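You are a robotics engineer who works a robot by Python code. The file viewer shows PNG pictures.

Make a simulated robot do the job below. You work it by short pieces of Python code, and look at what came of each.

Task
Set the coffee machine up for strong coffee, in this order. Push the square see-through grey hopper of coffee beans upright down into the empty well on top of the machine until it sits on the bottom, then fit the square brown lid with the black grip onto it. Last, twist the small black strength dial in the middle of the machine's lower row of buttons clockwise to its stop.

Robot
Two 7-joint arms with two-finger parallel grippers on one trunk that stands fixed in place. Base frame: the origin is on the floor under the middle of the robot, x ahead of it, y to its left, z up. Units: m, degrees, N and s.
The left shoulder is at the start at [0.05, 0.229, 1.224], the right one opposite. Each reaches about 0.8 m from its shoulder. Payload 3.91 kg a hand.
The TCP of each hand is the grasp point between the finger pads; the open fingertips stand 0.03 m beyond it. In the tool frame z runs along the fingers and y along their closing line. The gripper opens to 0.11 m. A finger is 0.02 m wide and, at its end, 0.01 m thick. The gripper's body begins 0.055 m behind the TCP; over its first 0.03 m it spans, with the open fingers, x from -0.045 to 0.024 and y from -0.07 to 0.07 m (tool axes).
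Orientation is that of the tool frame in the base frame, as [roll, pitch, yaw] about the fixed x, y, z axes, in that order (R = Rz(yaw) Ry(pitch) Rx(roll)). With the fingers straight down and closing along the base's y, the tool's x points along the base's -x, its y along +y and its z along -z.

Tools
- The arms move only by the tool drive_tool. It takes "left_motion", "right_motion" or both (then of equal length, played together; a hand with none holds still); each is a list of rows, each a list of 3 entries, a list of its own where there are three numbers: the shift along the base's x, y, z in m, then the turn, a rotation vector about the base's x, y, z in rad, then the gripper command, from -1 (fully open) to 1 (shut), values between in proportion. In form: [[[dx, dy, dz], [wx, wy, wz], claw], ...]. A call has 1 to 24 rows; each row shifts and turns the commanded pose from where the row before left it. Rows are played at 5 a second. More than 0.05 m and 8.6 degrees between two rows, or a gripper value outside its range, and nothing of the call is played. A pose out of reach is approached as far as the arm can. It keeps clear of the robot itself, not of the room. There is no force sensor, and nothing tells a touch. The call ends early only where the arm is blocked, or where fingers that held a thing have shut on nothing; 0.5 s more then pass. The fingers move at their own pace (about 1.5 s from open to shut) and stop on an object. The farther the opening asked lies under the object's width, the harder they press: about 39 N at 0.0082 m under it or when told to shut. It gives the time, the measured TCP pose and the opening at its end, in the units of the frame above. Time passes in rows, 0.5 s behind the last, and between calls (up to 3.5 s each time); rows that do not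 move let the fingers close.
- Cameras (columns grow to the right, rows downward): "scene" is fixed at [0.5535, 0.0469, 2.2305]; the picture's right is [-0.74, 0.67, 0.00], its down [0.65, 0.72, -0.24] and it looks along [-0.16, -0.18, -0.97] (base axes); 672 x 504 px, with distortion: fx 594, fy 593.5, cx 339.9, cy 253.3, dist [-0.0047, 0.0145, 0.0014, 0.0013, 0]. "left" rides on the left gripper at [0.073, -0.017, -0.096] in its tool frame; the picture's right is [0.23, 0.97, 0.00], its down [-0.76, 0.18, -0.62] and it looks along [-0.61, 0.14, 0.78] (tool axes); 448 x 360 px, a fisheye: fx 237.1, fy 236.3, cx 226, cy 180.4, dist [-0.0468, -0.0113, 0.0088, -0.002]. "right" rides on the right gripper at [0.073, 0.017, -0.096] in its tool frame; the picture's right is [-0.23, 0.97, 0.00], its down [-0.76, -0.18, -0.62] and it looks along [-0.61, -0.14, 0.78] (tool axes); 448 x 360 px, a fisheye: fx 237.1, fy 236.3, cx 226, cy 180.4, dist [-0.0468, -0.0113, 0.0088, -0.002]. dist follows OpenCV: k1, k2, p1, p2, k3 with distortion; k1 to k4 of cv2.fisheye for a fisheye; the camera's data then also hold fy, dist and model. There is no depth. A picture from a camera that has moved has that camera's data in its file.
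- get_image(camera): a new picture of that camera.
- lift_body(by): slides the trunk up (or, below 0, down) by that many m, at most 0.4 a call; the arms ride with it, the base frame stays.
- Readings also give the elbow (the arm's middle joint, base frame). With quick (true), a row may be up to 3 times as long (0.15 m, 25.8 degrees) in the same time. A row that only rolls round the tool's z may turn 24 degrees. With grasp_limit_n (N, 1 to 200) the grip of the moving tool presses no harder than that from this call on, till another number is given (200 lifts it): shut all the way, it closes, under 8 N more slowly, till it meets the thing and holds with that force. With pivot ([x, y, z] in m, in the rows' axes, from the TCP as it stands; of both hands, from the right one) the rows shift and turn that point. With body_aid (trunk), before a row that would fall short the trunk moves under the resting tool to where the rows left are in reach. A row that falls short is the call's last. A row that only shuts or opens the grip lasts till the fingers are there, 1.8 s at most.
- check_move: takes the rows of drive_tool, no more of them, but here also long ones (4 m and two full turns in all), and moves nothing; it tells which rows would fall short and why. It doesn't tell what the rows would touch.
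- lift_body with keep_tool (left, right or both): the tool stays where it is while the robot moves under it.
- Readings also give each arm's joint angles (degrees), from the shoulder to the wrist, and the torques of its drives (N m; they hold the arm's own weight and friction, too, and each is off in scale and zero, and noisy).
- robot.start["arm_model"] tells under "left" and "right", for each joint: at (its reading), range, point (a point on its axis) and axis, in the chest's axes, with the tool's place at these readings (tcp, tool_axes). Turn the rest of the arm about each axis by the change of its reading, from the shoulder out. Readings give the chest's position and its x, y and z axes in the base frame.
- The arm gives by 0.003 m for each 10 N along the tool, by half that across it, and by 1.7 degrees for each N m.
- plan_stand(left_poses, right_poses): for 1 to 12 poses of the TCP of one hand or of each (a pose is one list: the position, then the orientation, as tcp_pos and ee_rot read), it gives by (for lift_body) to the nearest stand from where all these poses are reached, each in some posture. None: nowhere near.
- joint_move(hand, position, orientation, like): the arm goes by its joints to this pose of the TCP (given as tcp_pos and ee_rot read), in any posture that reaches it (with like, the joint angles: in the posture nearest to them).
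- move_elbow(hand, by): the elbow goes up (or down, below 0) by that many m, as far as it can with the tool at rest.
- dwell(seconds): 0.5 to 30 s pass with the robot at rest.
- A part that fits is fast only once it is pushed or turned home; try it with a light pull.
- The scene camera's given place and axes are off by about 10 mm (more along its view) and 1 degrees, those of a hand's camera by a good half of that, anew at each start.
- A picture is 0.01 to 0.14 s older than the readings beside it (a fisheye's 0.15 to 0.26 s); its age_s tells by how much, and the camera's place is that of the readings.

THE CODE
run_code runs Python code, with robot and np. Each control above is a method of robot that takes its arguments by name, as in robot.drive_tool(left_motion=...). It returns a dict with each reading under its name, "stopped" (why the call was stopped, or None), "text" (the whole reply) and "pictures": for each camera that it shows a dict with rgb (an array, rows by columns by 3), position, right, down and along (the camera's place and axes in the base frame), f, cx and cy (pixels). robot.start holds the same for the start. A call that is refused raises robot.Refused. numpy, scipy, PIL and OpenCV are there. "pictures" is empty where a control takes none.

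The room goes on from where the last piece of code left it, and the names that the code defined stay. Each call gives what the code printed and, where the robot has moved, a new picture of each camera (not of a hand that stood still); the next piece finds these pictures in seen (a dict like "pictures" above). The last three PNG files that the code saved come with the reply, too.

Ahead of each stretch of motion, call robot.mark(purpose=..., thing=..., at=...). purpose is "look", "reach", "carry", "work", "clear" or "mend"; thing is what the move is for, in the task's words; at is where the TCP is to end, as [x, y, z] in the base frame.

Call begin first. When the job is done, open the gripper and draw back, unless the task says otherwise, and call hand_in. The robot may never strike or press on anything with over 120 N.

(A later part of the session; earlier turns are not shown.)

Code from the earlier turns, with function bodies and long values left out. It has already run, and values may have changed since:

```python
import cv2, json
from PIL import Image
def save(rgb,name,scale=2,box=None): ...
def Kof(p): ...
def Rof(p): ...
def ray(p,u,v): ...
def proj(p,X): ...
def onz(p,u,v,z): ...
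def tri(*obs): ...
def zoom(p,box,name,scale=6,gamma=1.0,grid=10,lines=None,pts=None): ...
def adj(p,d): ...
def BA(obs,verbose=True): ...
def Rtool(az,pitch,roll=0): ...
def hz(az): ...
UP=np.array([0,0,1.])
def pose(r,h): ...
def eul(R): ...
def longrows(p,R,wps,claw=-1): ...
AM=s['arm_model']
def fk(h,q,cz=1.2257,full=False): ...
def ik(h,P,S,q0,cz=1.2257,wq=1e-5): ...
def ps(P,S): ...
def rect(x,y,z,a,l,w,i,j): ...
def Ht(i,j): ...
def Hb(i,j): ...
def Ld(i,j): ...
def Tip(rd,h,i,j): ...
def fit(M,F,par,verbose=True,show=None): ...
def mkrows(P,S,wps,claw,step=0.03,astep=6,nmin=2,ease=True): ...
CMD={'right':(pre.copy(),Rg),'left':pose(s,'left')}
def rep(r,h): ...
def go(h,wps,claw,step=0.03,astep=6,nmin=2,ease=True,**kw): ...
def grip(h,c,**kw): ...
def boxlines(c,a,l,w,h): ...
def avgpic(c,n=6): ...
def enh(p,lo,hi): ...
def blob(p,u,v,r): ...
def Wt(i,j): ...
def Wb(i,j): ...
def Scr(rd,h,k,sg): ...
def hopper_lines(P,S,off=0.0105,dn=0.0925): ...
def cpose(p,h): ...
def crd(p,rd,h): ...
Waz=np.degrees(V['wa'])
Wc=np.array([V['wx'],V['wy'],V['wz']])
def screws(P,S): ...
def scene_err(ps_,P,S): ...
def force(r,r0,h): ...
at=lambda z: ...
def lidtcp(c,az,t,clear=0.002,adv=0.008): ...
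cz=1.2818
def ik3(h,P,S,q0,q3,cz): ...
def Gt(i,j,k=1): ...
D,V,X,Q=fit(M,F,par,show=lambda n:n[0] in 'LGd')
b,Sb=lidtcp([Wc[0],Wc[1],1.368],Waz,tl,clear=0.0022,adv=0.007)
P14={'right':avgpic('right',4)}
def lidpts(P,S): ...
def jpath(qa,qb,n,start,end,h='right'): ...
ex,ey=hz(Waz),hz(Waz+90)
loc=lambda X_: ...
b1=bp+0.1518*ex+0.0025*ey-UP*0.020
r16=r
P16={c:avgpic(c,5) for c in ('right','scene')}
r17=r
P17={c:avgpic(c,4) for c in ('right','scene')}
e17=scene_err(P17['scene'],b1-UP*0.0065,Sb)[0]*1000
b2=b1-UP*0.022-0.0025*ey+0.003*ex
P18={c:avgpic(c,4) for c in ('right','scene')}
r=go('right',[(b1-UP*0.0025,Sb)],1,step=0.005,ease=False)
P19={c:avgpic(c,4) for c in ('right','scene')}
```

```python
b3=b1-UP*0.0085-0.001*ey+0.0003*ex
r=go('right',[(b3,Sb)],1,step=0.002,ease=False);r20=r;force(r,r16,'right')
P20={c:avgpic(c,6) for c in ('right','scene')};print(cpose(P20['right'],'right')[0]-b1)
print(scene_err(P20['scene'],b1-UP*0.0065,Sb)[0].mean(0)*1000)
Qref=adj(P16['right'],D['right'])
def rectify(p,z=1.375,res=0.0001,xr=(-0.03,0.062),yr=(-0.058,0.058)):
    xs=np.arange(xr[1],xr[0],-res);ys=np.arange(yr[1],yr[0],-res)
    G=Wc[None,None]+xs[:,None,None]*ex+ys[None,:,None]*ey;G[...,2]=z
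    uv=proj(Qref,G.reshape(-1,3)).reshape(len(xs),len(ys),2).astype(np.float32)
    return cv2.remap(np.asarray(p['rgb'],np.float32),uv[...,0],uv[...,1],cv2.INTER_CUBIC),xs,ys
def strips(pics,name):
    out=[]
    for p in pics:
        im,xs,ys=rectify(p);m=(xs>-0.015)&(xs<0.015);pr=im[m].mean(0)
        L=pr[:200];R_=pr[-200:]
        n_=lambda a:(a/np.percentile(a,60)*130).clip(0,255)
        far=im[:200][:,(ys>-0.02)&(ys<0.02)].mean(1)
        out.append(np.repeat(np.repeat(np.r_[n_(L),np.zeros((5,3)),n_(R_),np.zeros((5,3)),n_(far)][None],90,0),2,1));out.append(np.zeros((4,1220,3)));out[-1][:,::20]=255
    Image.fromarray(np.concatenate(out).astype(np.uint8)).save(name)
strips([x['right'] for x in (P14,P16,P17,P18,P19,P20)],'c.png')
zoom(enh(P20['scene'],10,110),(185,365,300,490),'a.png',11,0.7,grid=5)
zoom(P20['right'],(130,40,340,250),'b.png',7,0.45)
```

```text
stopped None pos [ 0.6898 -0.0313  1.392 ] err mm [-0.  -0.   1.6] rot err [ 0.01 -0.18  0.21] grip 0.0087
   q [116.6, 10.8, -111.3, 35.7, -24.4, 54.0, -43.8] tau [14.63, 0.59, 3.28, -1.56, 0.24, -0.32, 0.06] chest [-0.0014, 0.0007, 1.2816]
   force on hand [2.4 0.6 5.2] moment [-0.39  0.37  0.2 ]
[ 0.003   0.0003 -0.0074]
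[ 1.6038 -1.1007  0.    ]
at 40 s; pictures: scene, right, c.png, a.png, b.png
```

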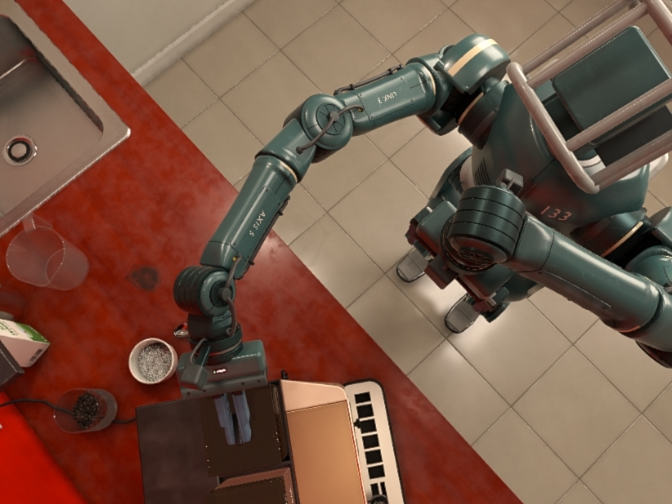

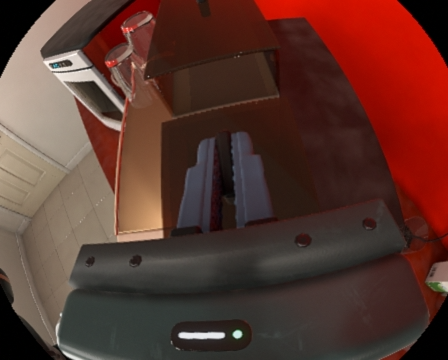

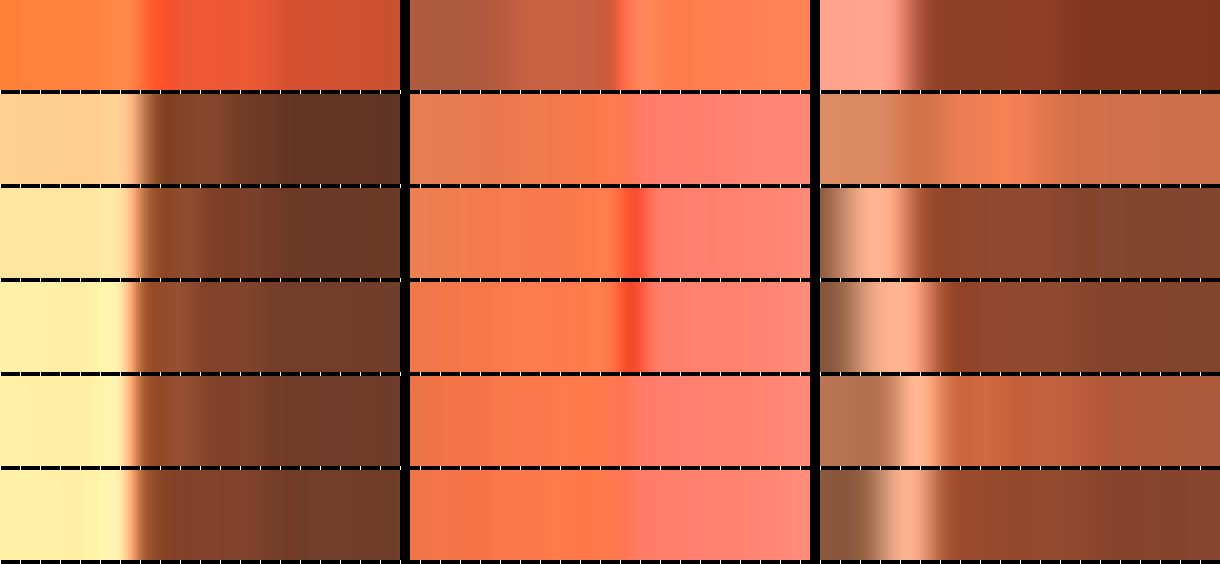

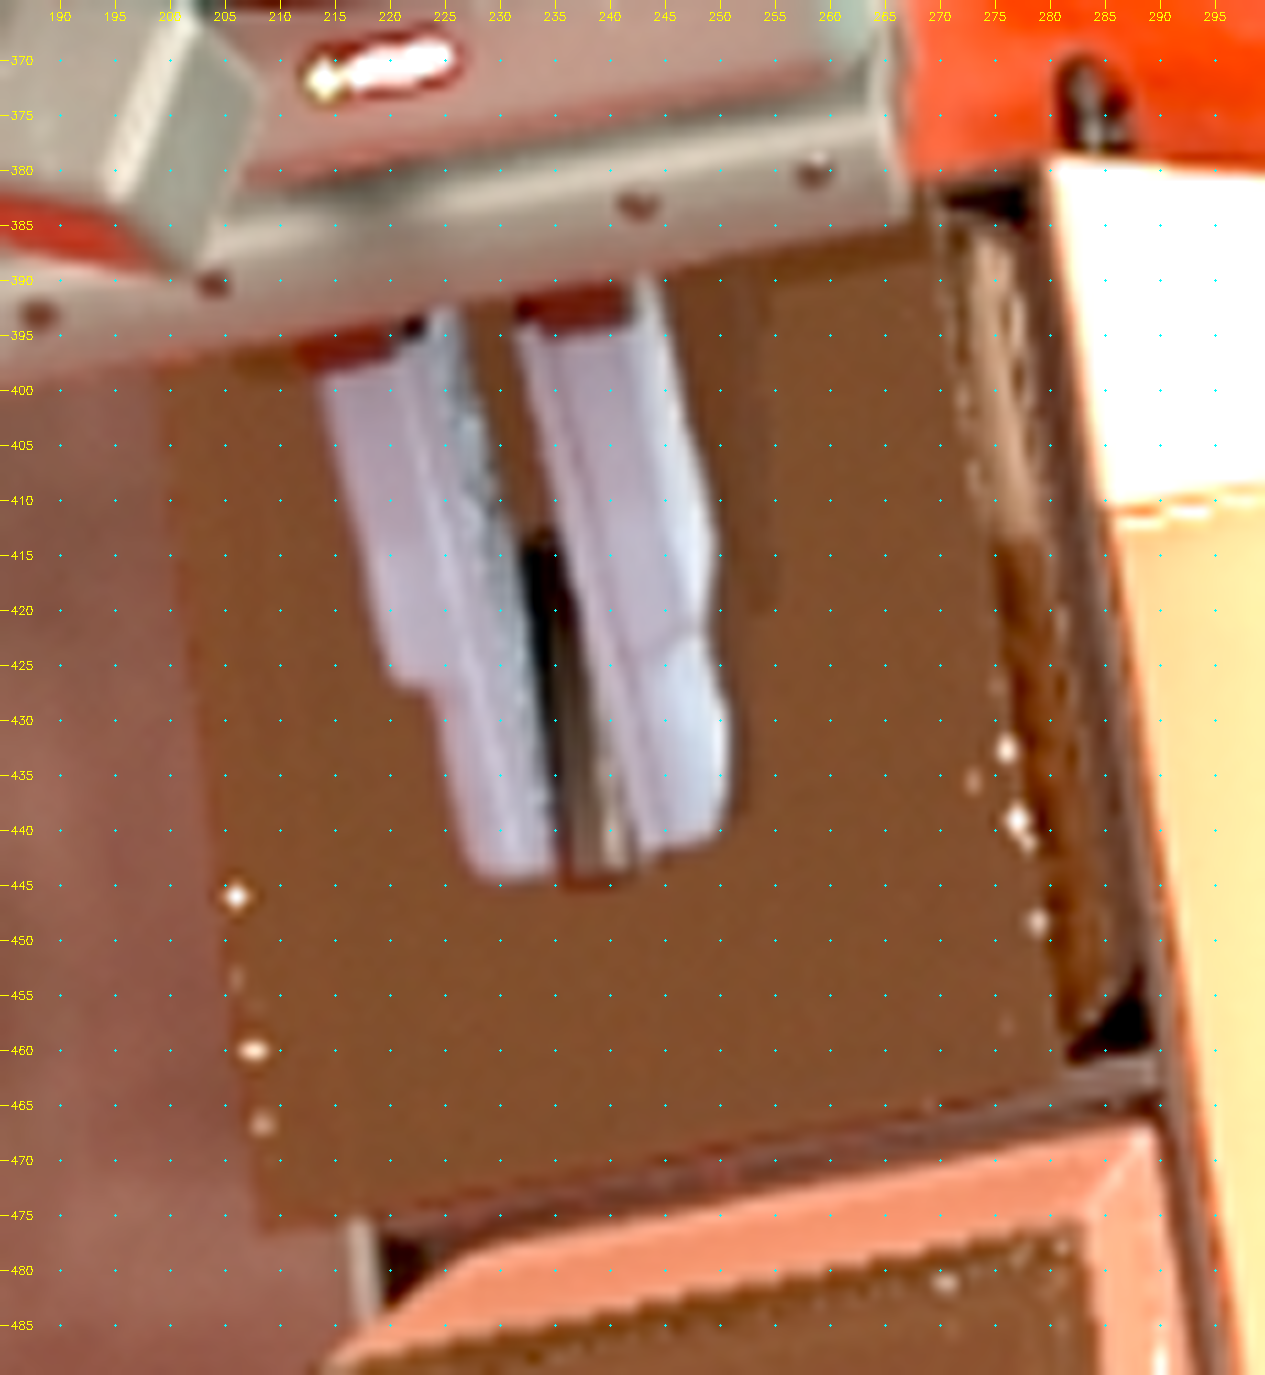

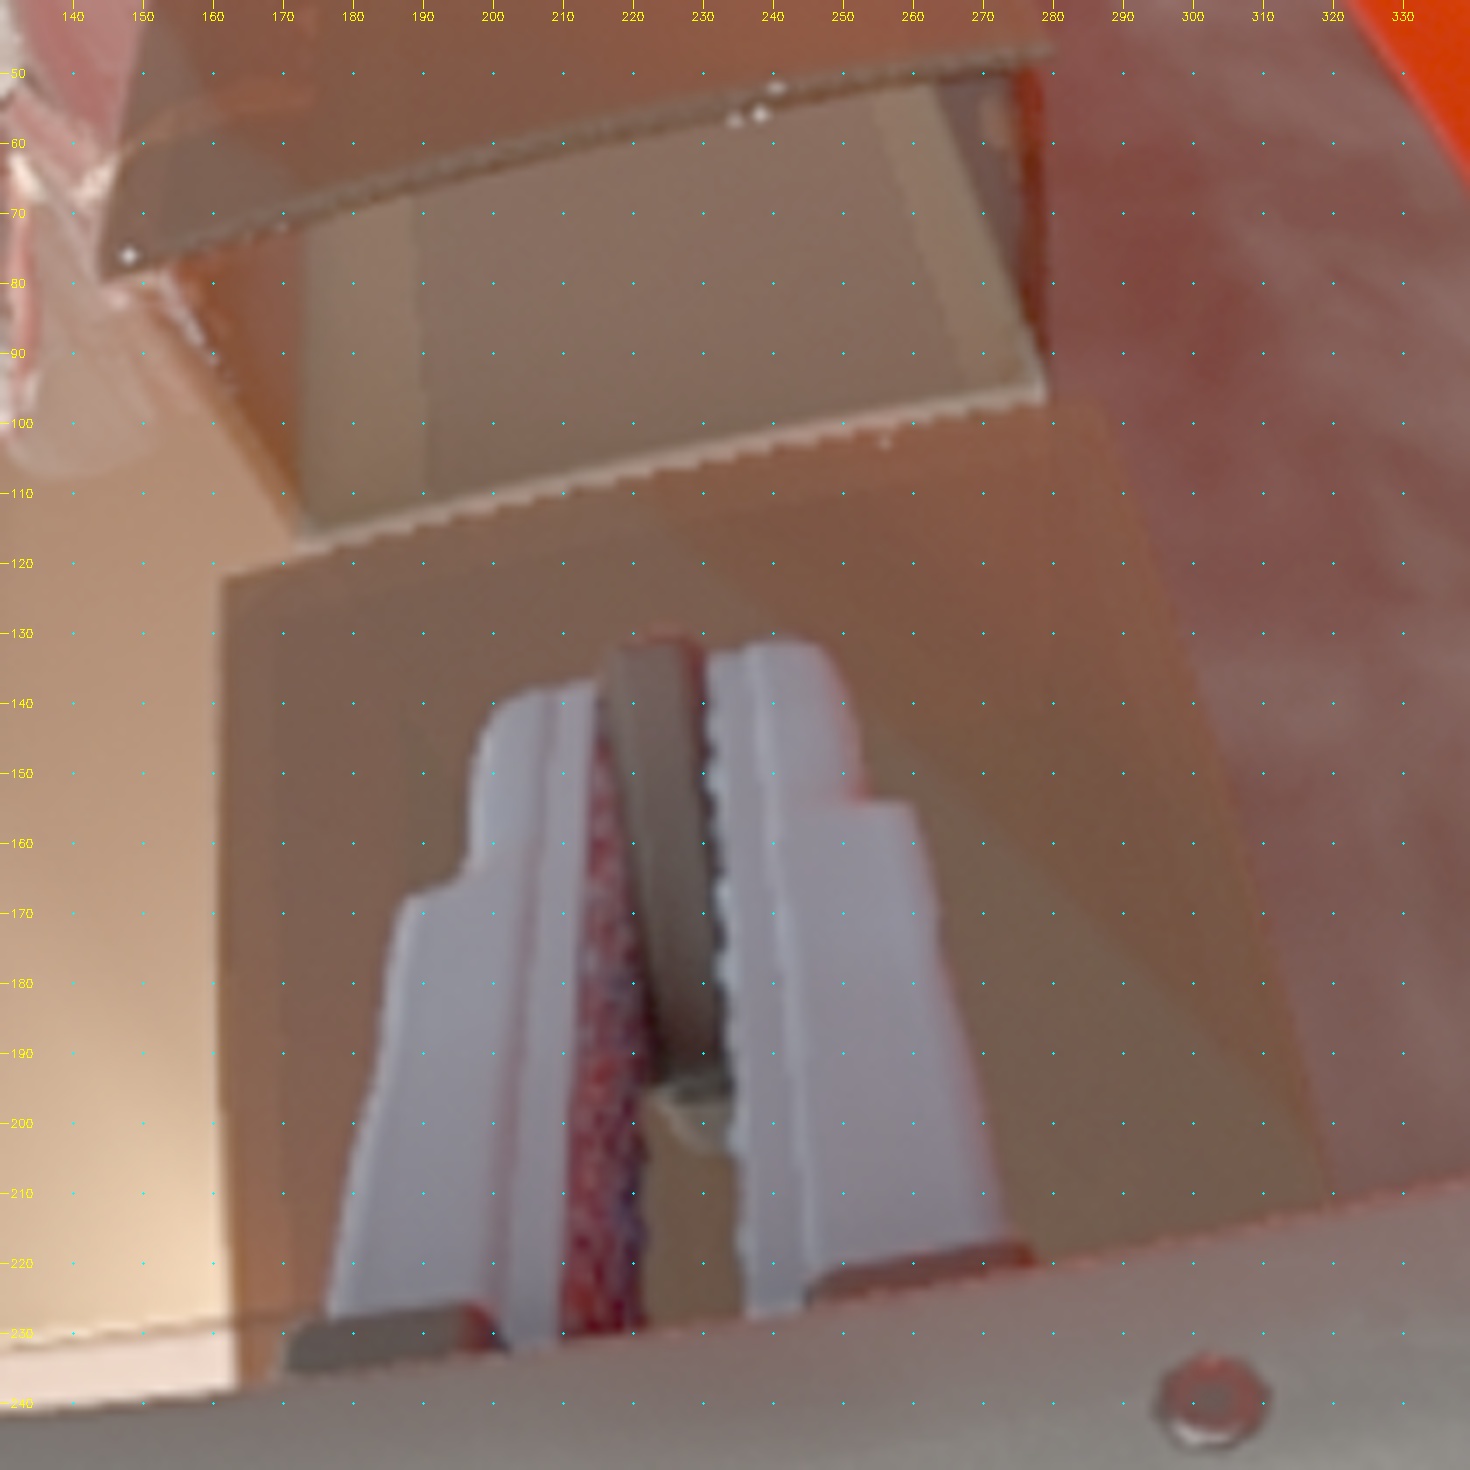

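```python
b4=b3-UP*0.024+np.array([0.006,0.002,0])
r=go('right',[(b4,Sb)],1,step=0.005,ease=False);r21=r;force(r,r16,'right')
P21={c:avgpic(c,4) for c in ('right','scene')};print(cpose(P21['right'],'right')[0]-b1)
print(scene_err(P21['scene'],b1-UP*0.0065,Sb)[0].mean(0)*1000)
strips([x['right'] for x in (P18,P19,P20,P21)],'c.png')
zoom(P21['right'],(130,40,340,250),'b.png',7,0.45)
```

```text
stopped None pos [ 0.6906 -0.0324  1.3913] err mm [-5.2 -3.1 24.9] rot err [ 1.07 -1.12  0.07] grip 0.0088
   q [115.8, 11.4, -110.4, 36.4, -24.4, 52.4, -44.7] tau [-7.48, -1.44, -6.95, 5.07, -2.65, 3.82, -0.03] chest [-0.0043, 0.0006, 1.2823]
   force on hand [ 1.8  2.5 39.3] moment [-0.78  0.37 -0.35]
[ 0.0016 -0.0007 -0.0082]
[ 0.2928 -1.8295  0.    ]
at 41 s; pictures: scene, left, c.png, b.png
```

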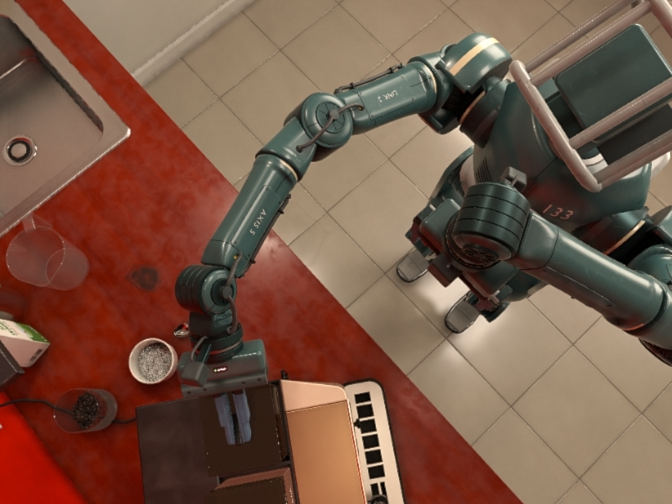

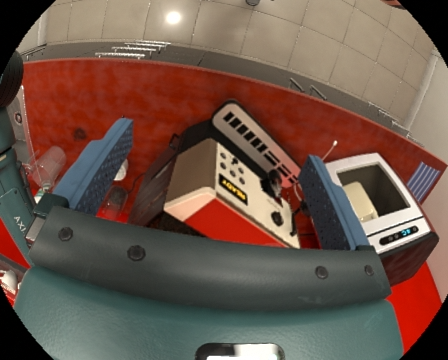

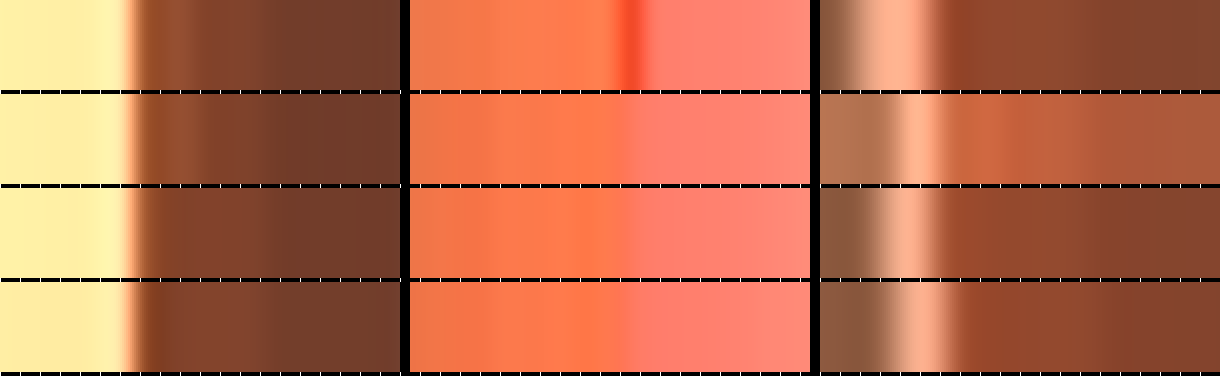

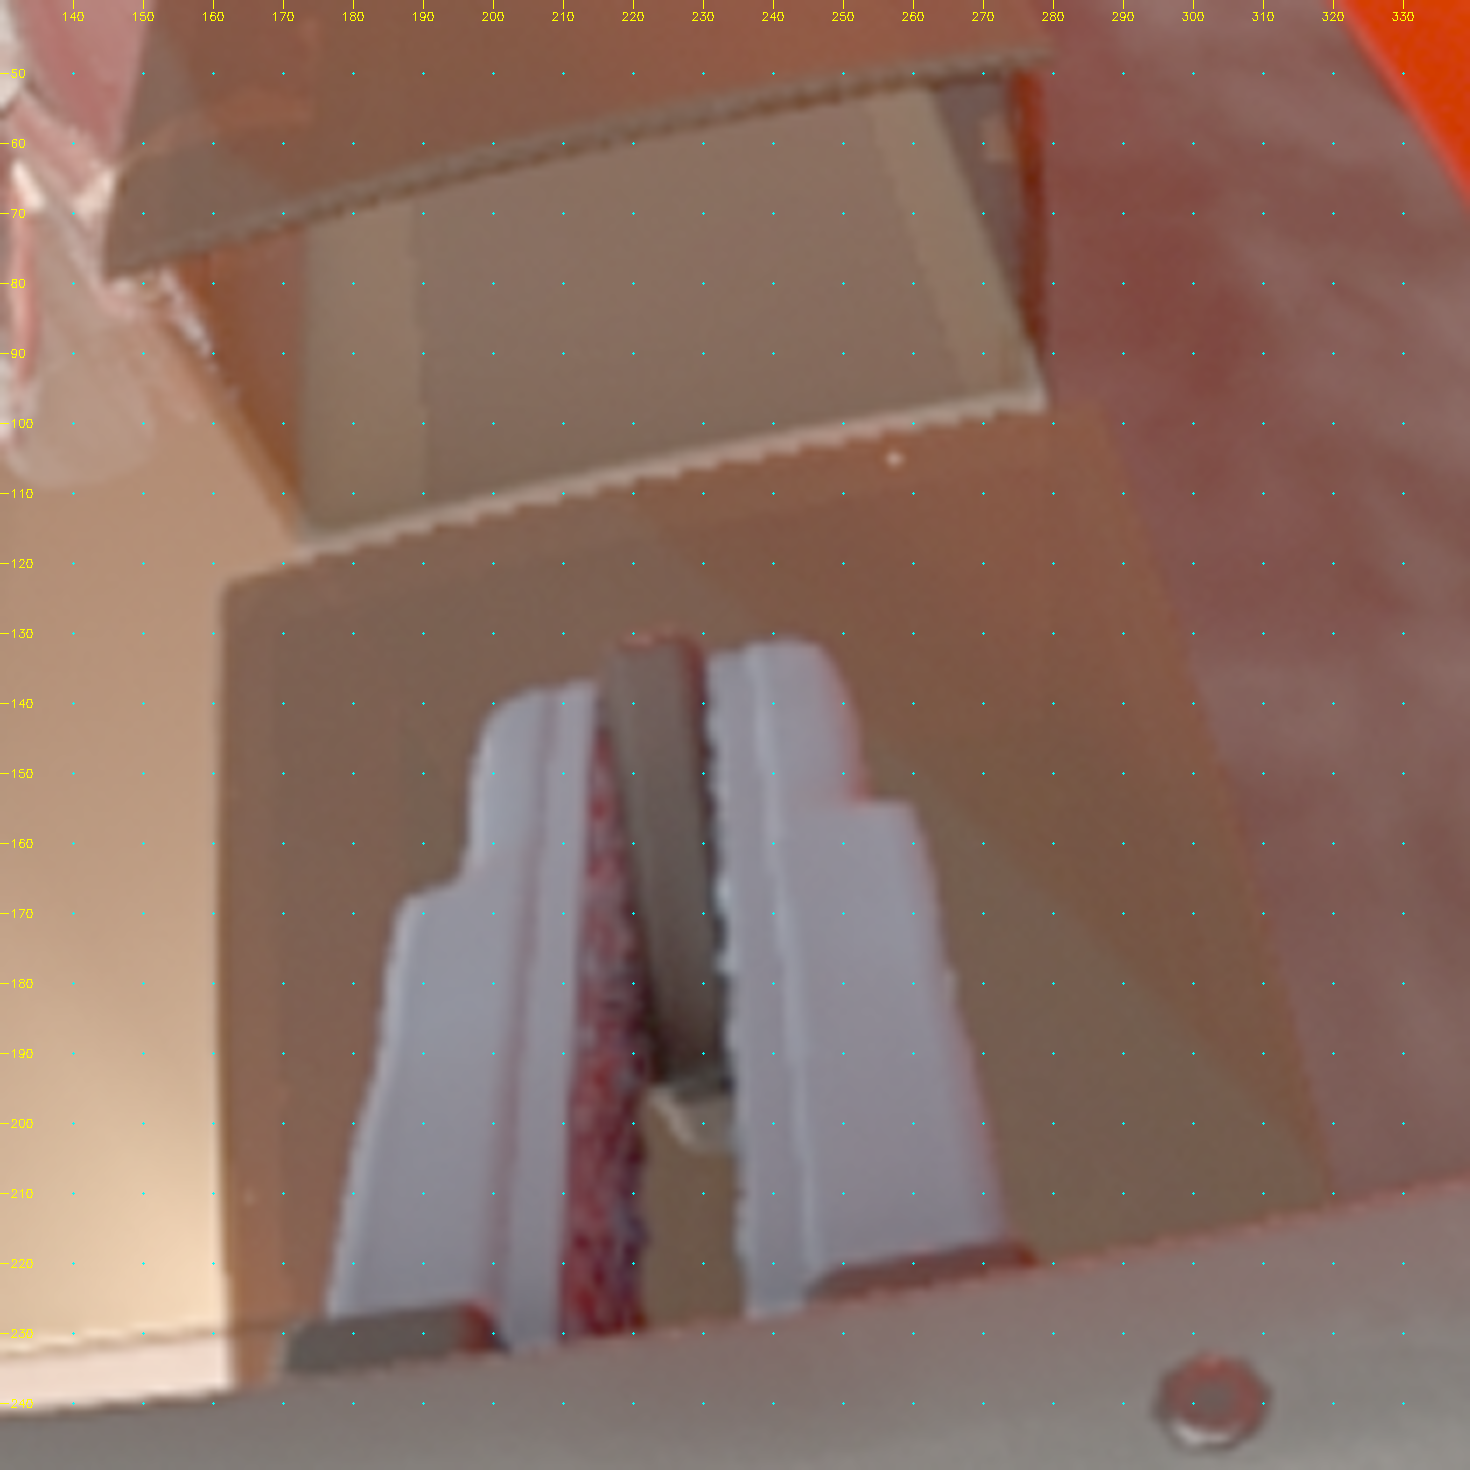

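```python
Sb2=Rtool(Waz,28.3)
b5=b3+UP*0.0035+0.0003*ey
r=go('right',[(b3-UP*0.002,Sb2),(b5,Sb2)],1,step=0.005,ease=False);r22=r;force(r,r16,'right')
P22={c:avgpic(c,6) for c in ('right','scene')};print(cpose(P22['right'],'right')[0]-b1)
print(scene_err(P22['scene'],b1-UP*0.0055,Sb2)[0].mean(0)*1000)
strips([x['right'] for x in (P18,P19,P20,P21,P22)],'c.png')
zoom(P22['right'],(130,40,340,250),'b.png',7,0.45)
zoom(enh(P22['scene'],10,110),(185,365,300,490),'a.png',11,0.7,grid=5)
```

```text
stopped None pos [ 0.6907 -0.0307  1.3939] err mm [1.2 0.4 0. ] rot err [-0.14 -0.03  0.2 ] grip 0.0087
   q [117.5, 11.7, -113.3, 38.1, -21.1, 51.5, -44.8] tau [17.23, 1.09, 4.27, -2.62, 0.52, -0.75, 0.01] chest [-0.0002, 0.0003, 1.2825]
   force on hand [1.8 1.  1. ] moment [-0.29  0.29  0.09]
[-0.0003  0.0005 -0.0043]
[ 0.9088 -0.7479  0.    ]
at 42 s; pictures: scene, right, left, c.png, b.png, a.png
```

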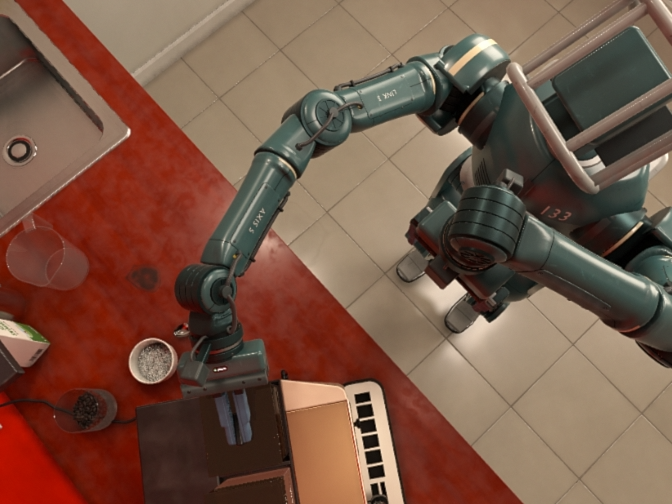

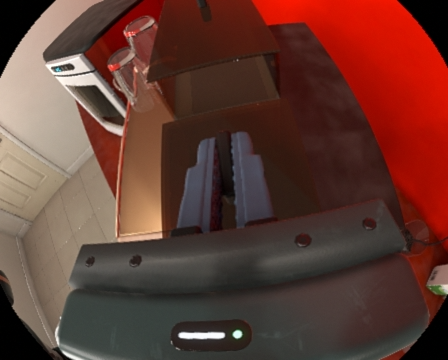

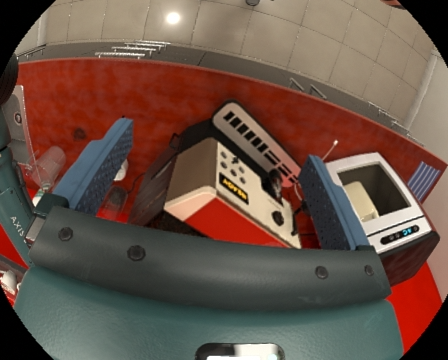

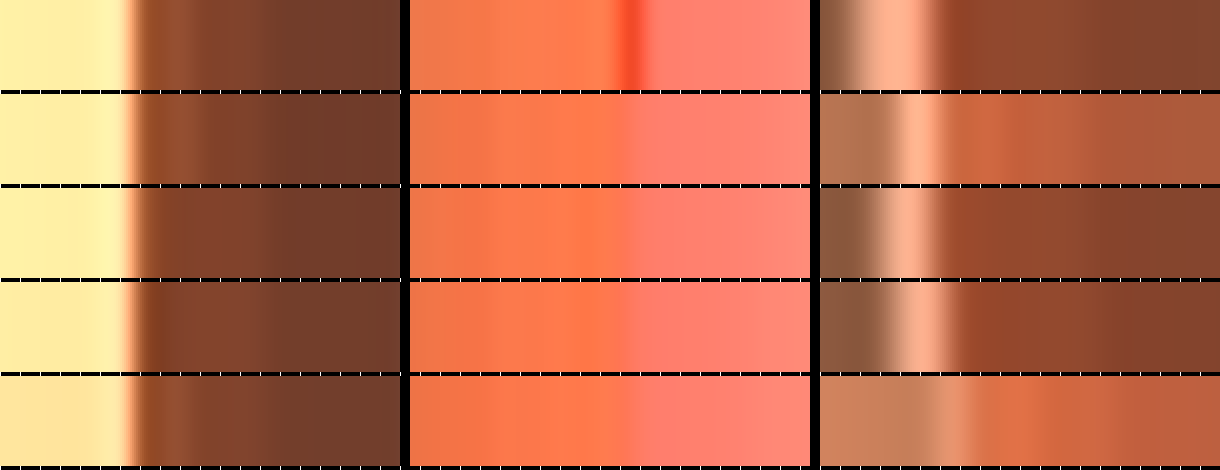

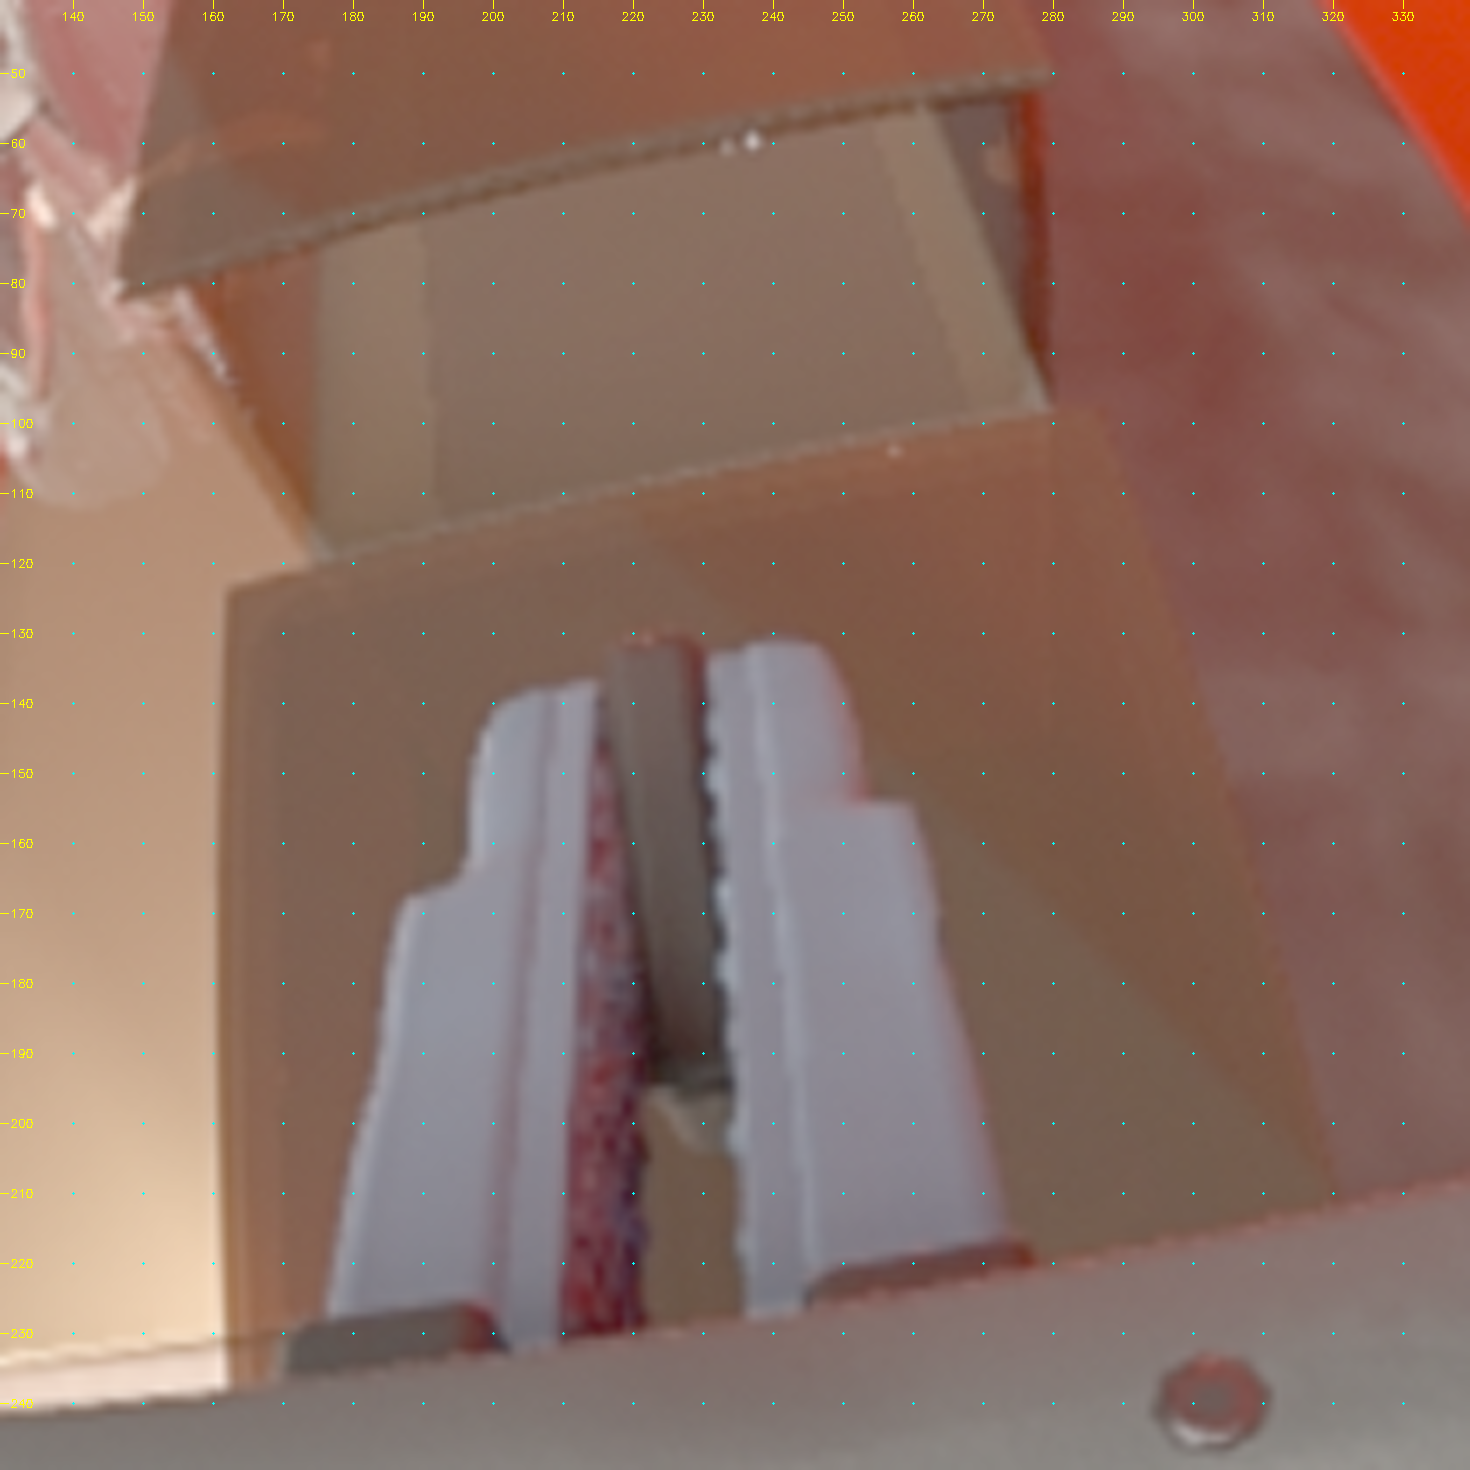

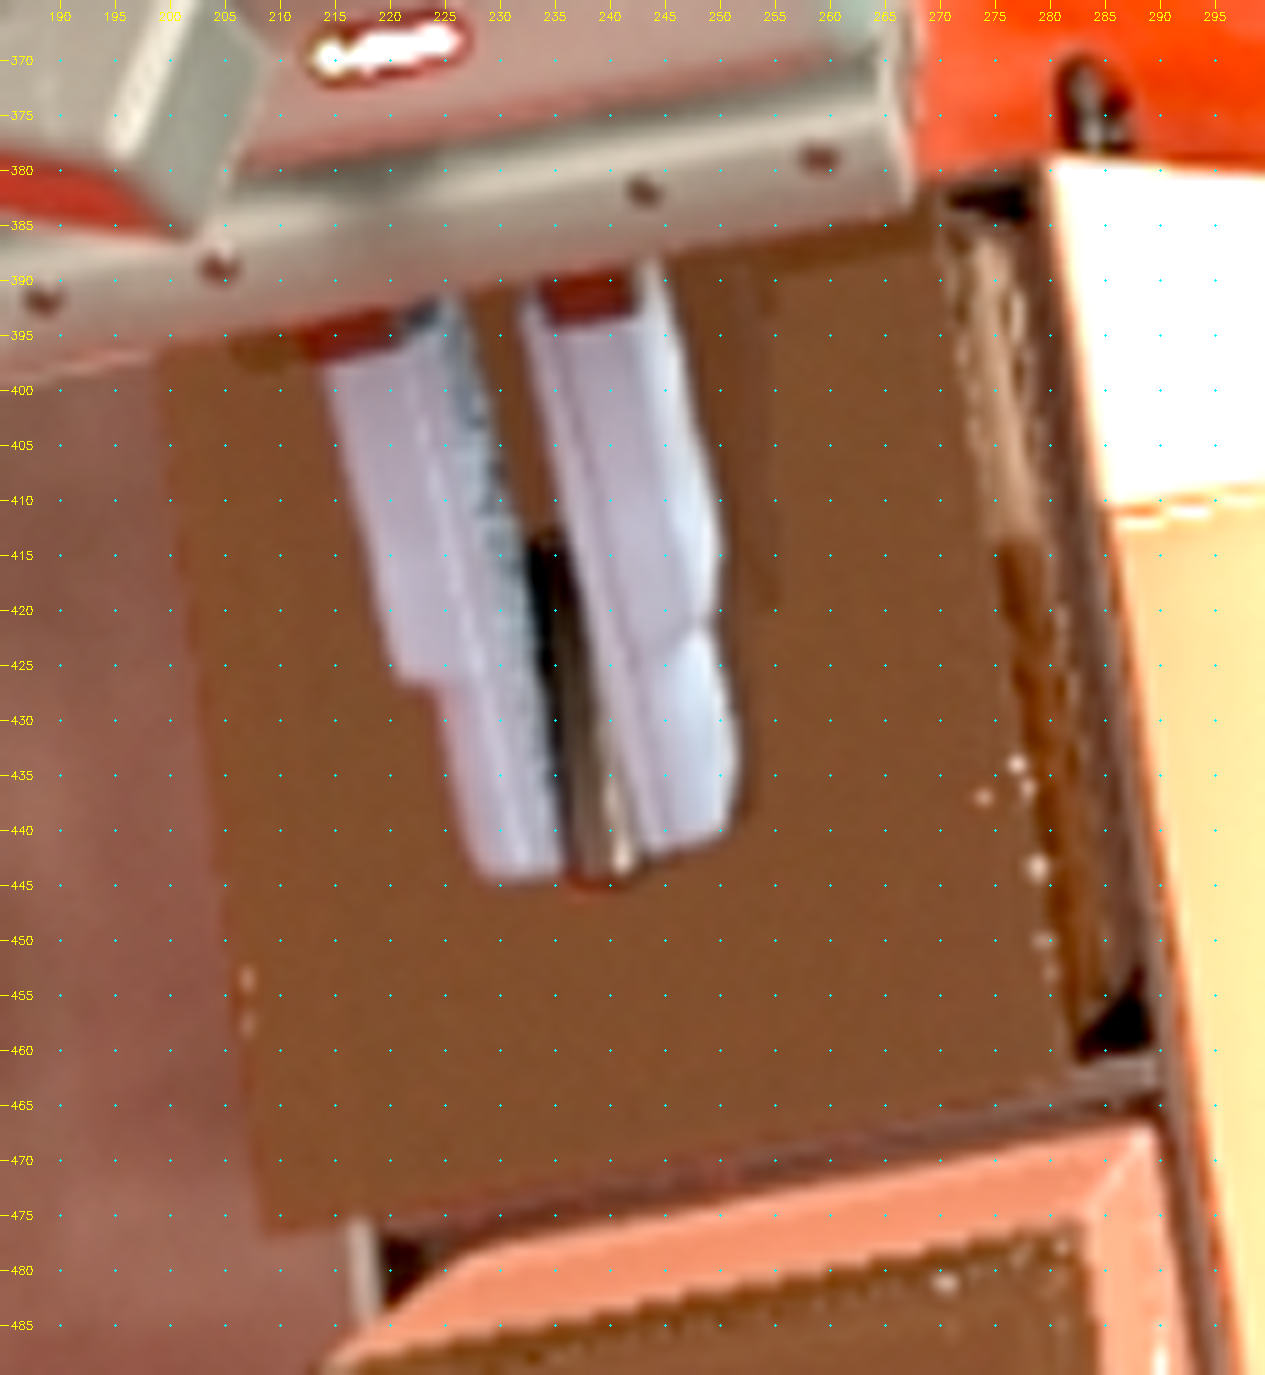

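```python
print(robot.check_move(right_motion=longrows(*CMD['right'],[(b3+UP*0.024,Sb2)],1))['text'])
b6=b3-UP*0.016+np.array([0.004,0.0016,0])
rows=mkrows(*CMD['right'],[(b3+UP*0.024,Sb2)],1,step=0.008,ease=False)+[[[0,0,0],[0,0,0],1]]
rows+=mkrows(b3+UP*0.024,Sb2,[(b3+UP*0.006,Sb2)],1,step=0.007,ease=False)
rows+=mkrows(b3+UP*0.006,Sb2,[(b3,Sb2)],1,step=0.0025,ease=False)
rows+=mkrows(b3,Sb2,[(b6,Sb2)],1,step=0.0045,ease=False)
r=robot.drive_tool(right_motion=rows);CMD['right']=(b6,Sb2);rep(r,'right');r23=r;force(r,r16,'right')
P23={c:avgpic(c,6) for c in ('right','scene')};print(cpose(P23['right'],'right')[0]-b1)
strips([x['right'] for x in (P18,P20,P21,P22,P23)],'c.png')
zoom(enh(P23['scene'],10,110),(185,365,300,490),'a.png',11,0.7,grid=5)
```

```text
every row is in reach
stopped None pos [ 0.6899 -0.0317  1.3915] err mm [-3.9 -2.  17.1] rot err [ 0.12 -0.57  0.08] grip 0.0087
   q [116.6, 12.0, -112.3, 38.2, -22.0, 50.8, -45.3] tau [0.98, -1.15, -2.56, 3.06, -1.35, 2.25, -0.02] chest [-0.0019, 0.0007, 1.2816]
   force on hand [ 2.2  1.1 26.1] moment [-0.75  0.4  -0.27]
[ 0.0016 -0.0004 -0.0084]
at 45 s; pictures: scene, right, c.png, a.png
```

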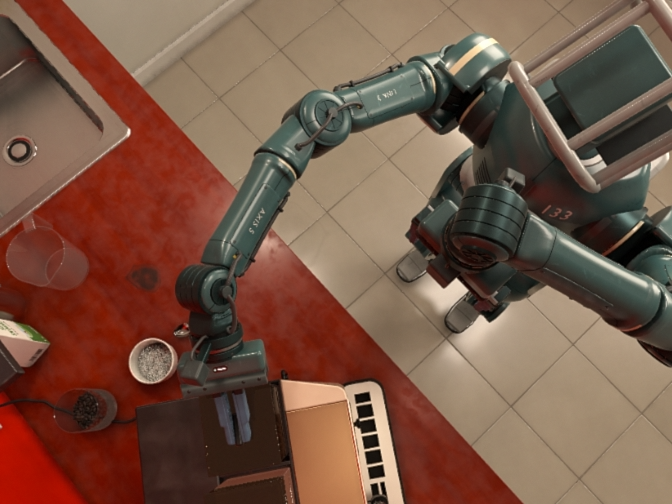

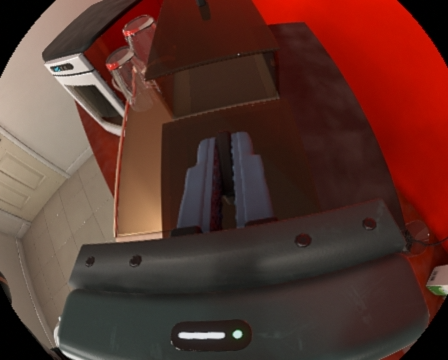

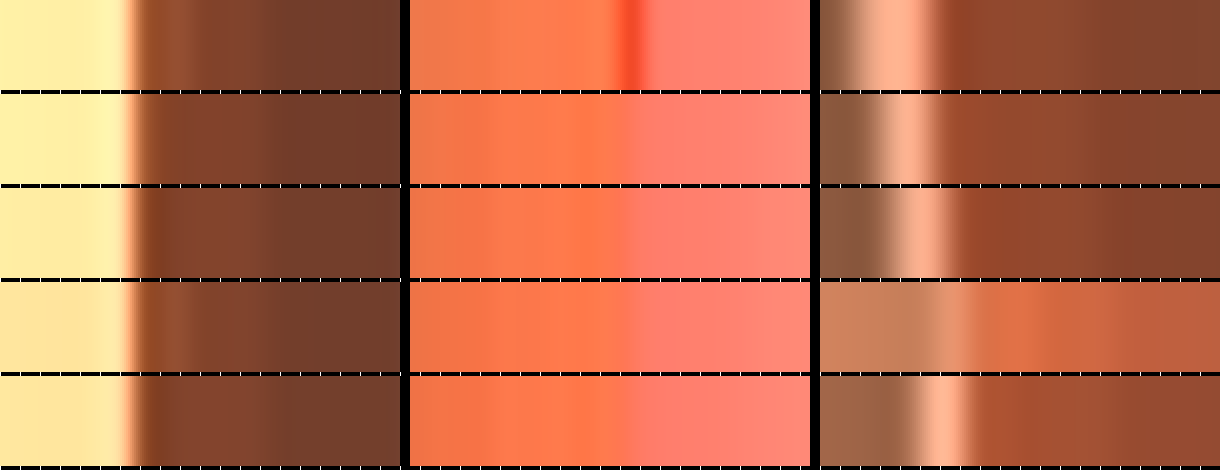

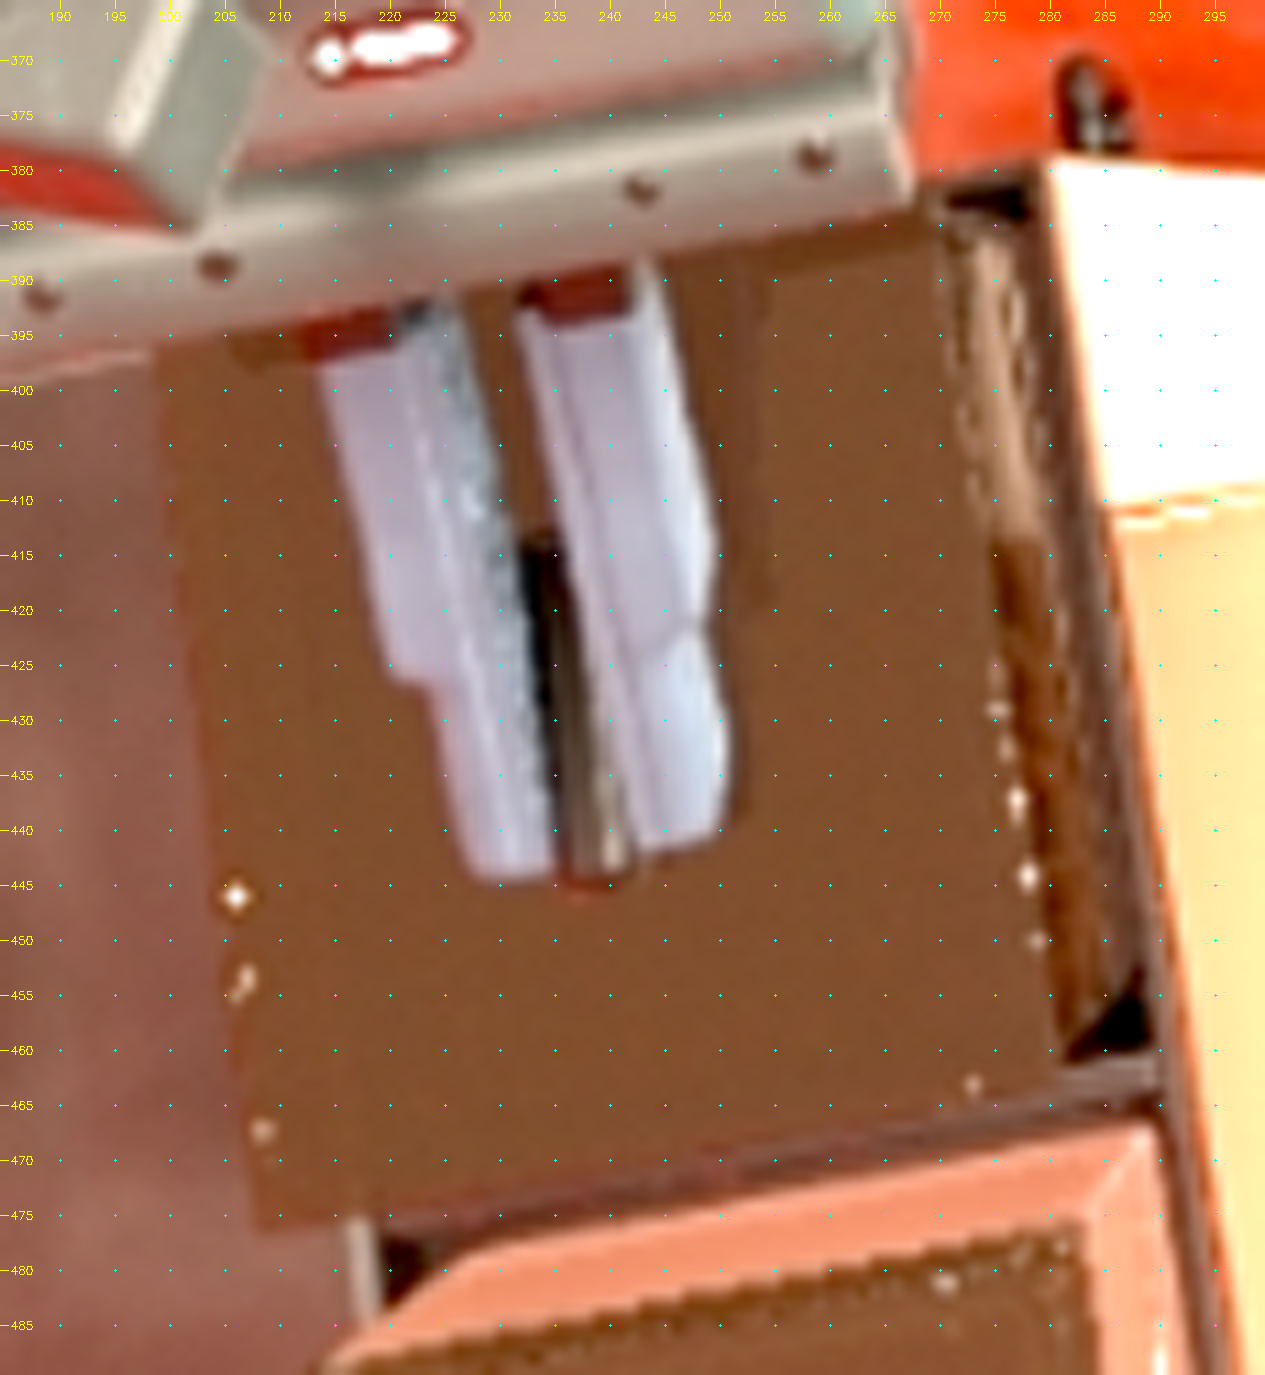

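```python
b7=b3-UP*0.0005;park=b7-0.19*ex+UP*0.03
robot.mark(purpose='clear',thing='brown lid with the black grip',at=park.tolist())
rows=mkrows(*CMD['right'],[(b7,Sb2)],1,step=0.007,ease=False)+[[[0,0,0],[0,0,0],0.2]]
rows+=mkrows(b7,Sb2,[(b7-0.05*ex+UP*0.025,Sb2),(park,Sb2)],lambda u:0.2 if u<0.5 else -1,step=0.03)
r=robot.drive_tool(right_motion=rows);CMD['right']=(park,Sb2);rep(r,'right');r24=r
P24={c:avgpic(c,6) for c in ('right','scene','left')}
zoom(P24['right'],(160,0,300,140),'a.png',9,0.5)
zoom(P24['left'],(214,145,256,190),'b.png',22,0.8,grid=5)
zoom(P24['scene'],(340,405,375,440),'c.png',24,0.6,grid=5)
Dc=X['dial'].copy();ql=np.array(r['left_joint angles']);print(ql)
Sd=Rtool(Waz-90,0);dp=Dc+ey*0.09
lo,hi=np.array(AM['left']['range']).T
for q3 in (-90,-60,-30,0,30,60,90):
  for q5 in (-100,0,100):
    q,e=ik3('left',dp,Sd,np.array([20,40,q3,110,q5,30,0.]),q3,cz)
    if e<1e-4: print(np.round(q),fk('left',q,cz,True)[2][3])
```

```text
stopped None pos [ 0.589  -0.1928  1.421 ] err mm [ 0.4 -0.7  1.1] rot err [-0.19  0.07 -0.22] grip 0.11
   q [132.2, 44.9, -116.2, 72.6, -26.7, 53.2, -42.2] tau [12.54, -3.59, 6.52, -2.55, 0.54, -0.56, -0.04] chest [-0.0006, -0.0001, 1.2823]
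[ 147.2    6.8  -97.7   61.1  -37.5  115.2 -117.3]
[ 63.  62. -90. 124. -44. -34. -67.] [0.1931 0.4956 1.2062]
[ 63.  62. -90. 124. -44. -34. -67.] [0.1931 0.4956 1.2062]
[ 63.  62. -90. 124. 136.  34. 113.] [0.1931 0.4957 1.2063]
[ 37.  59. -60. 124. -32. -26. -88.] [0.1627 0.4868 1.1464]
[ 37.  59. -60. 124. 148.  26.  92.] [0.1627 0.4868 1.1465]
[  14.   44.  -30.  124.    7.  -21. -141.] [0.1213 0.4397 1.0622]
[   2.    4.   -0.  124. -131.   45.  -34.] [0.0824 0.2523 0.9722]
[   2.    4.   -0.  124. -131.   45.  -34.] [0.0824 0.2523 0.9722]
at 49 s; pictures: scene, right, a.png, b.png, c.png
```

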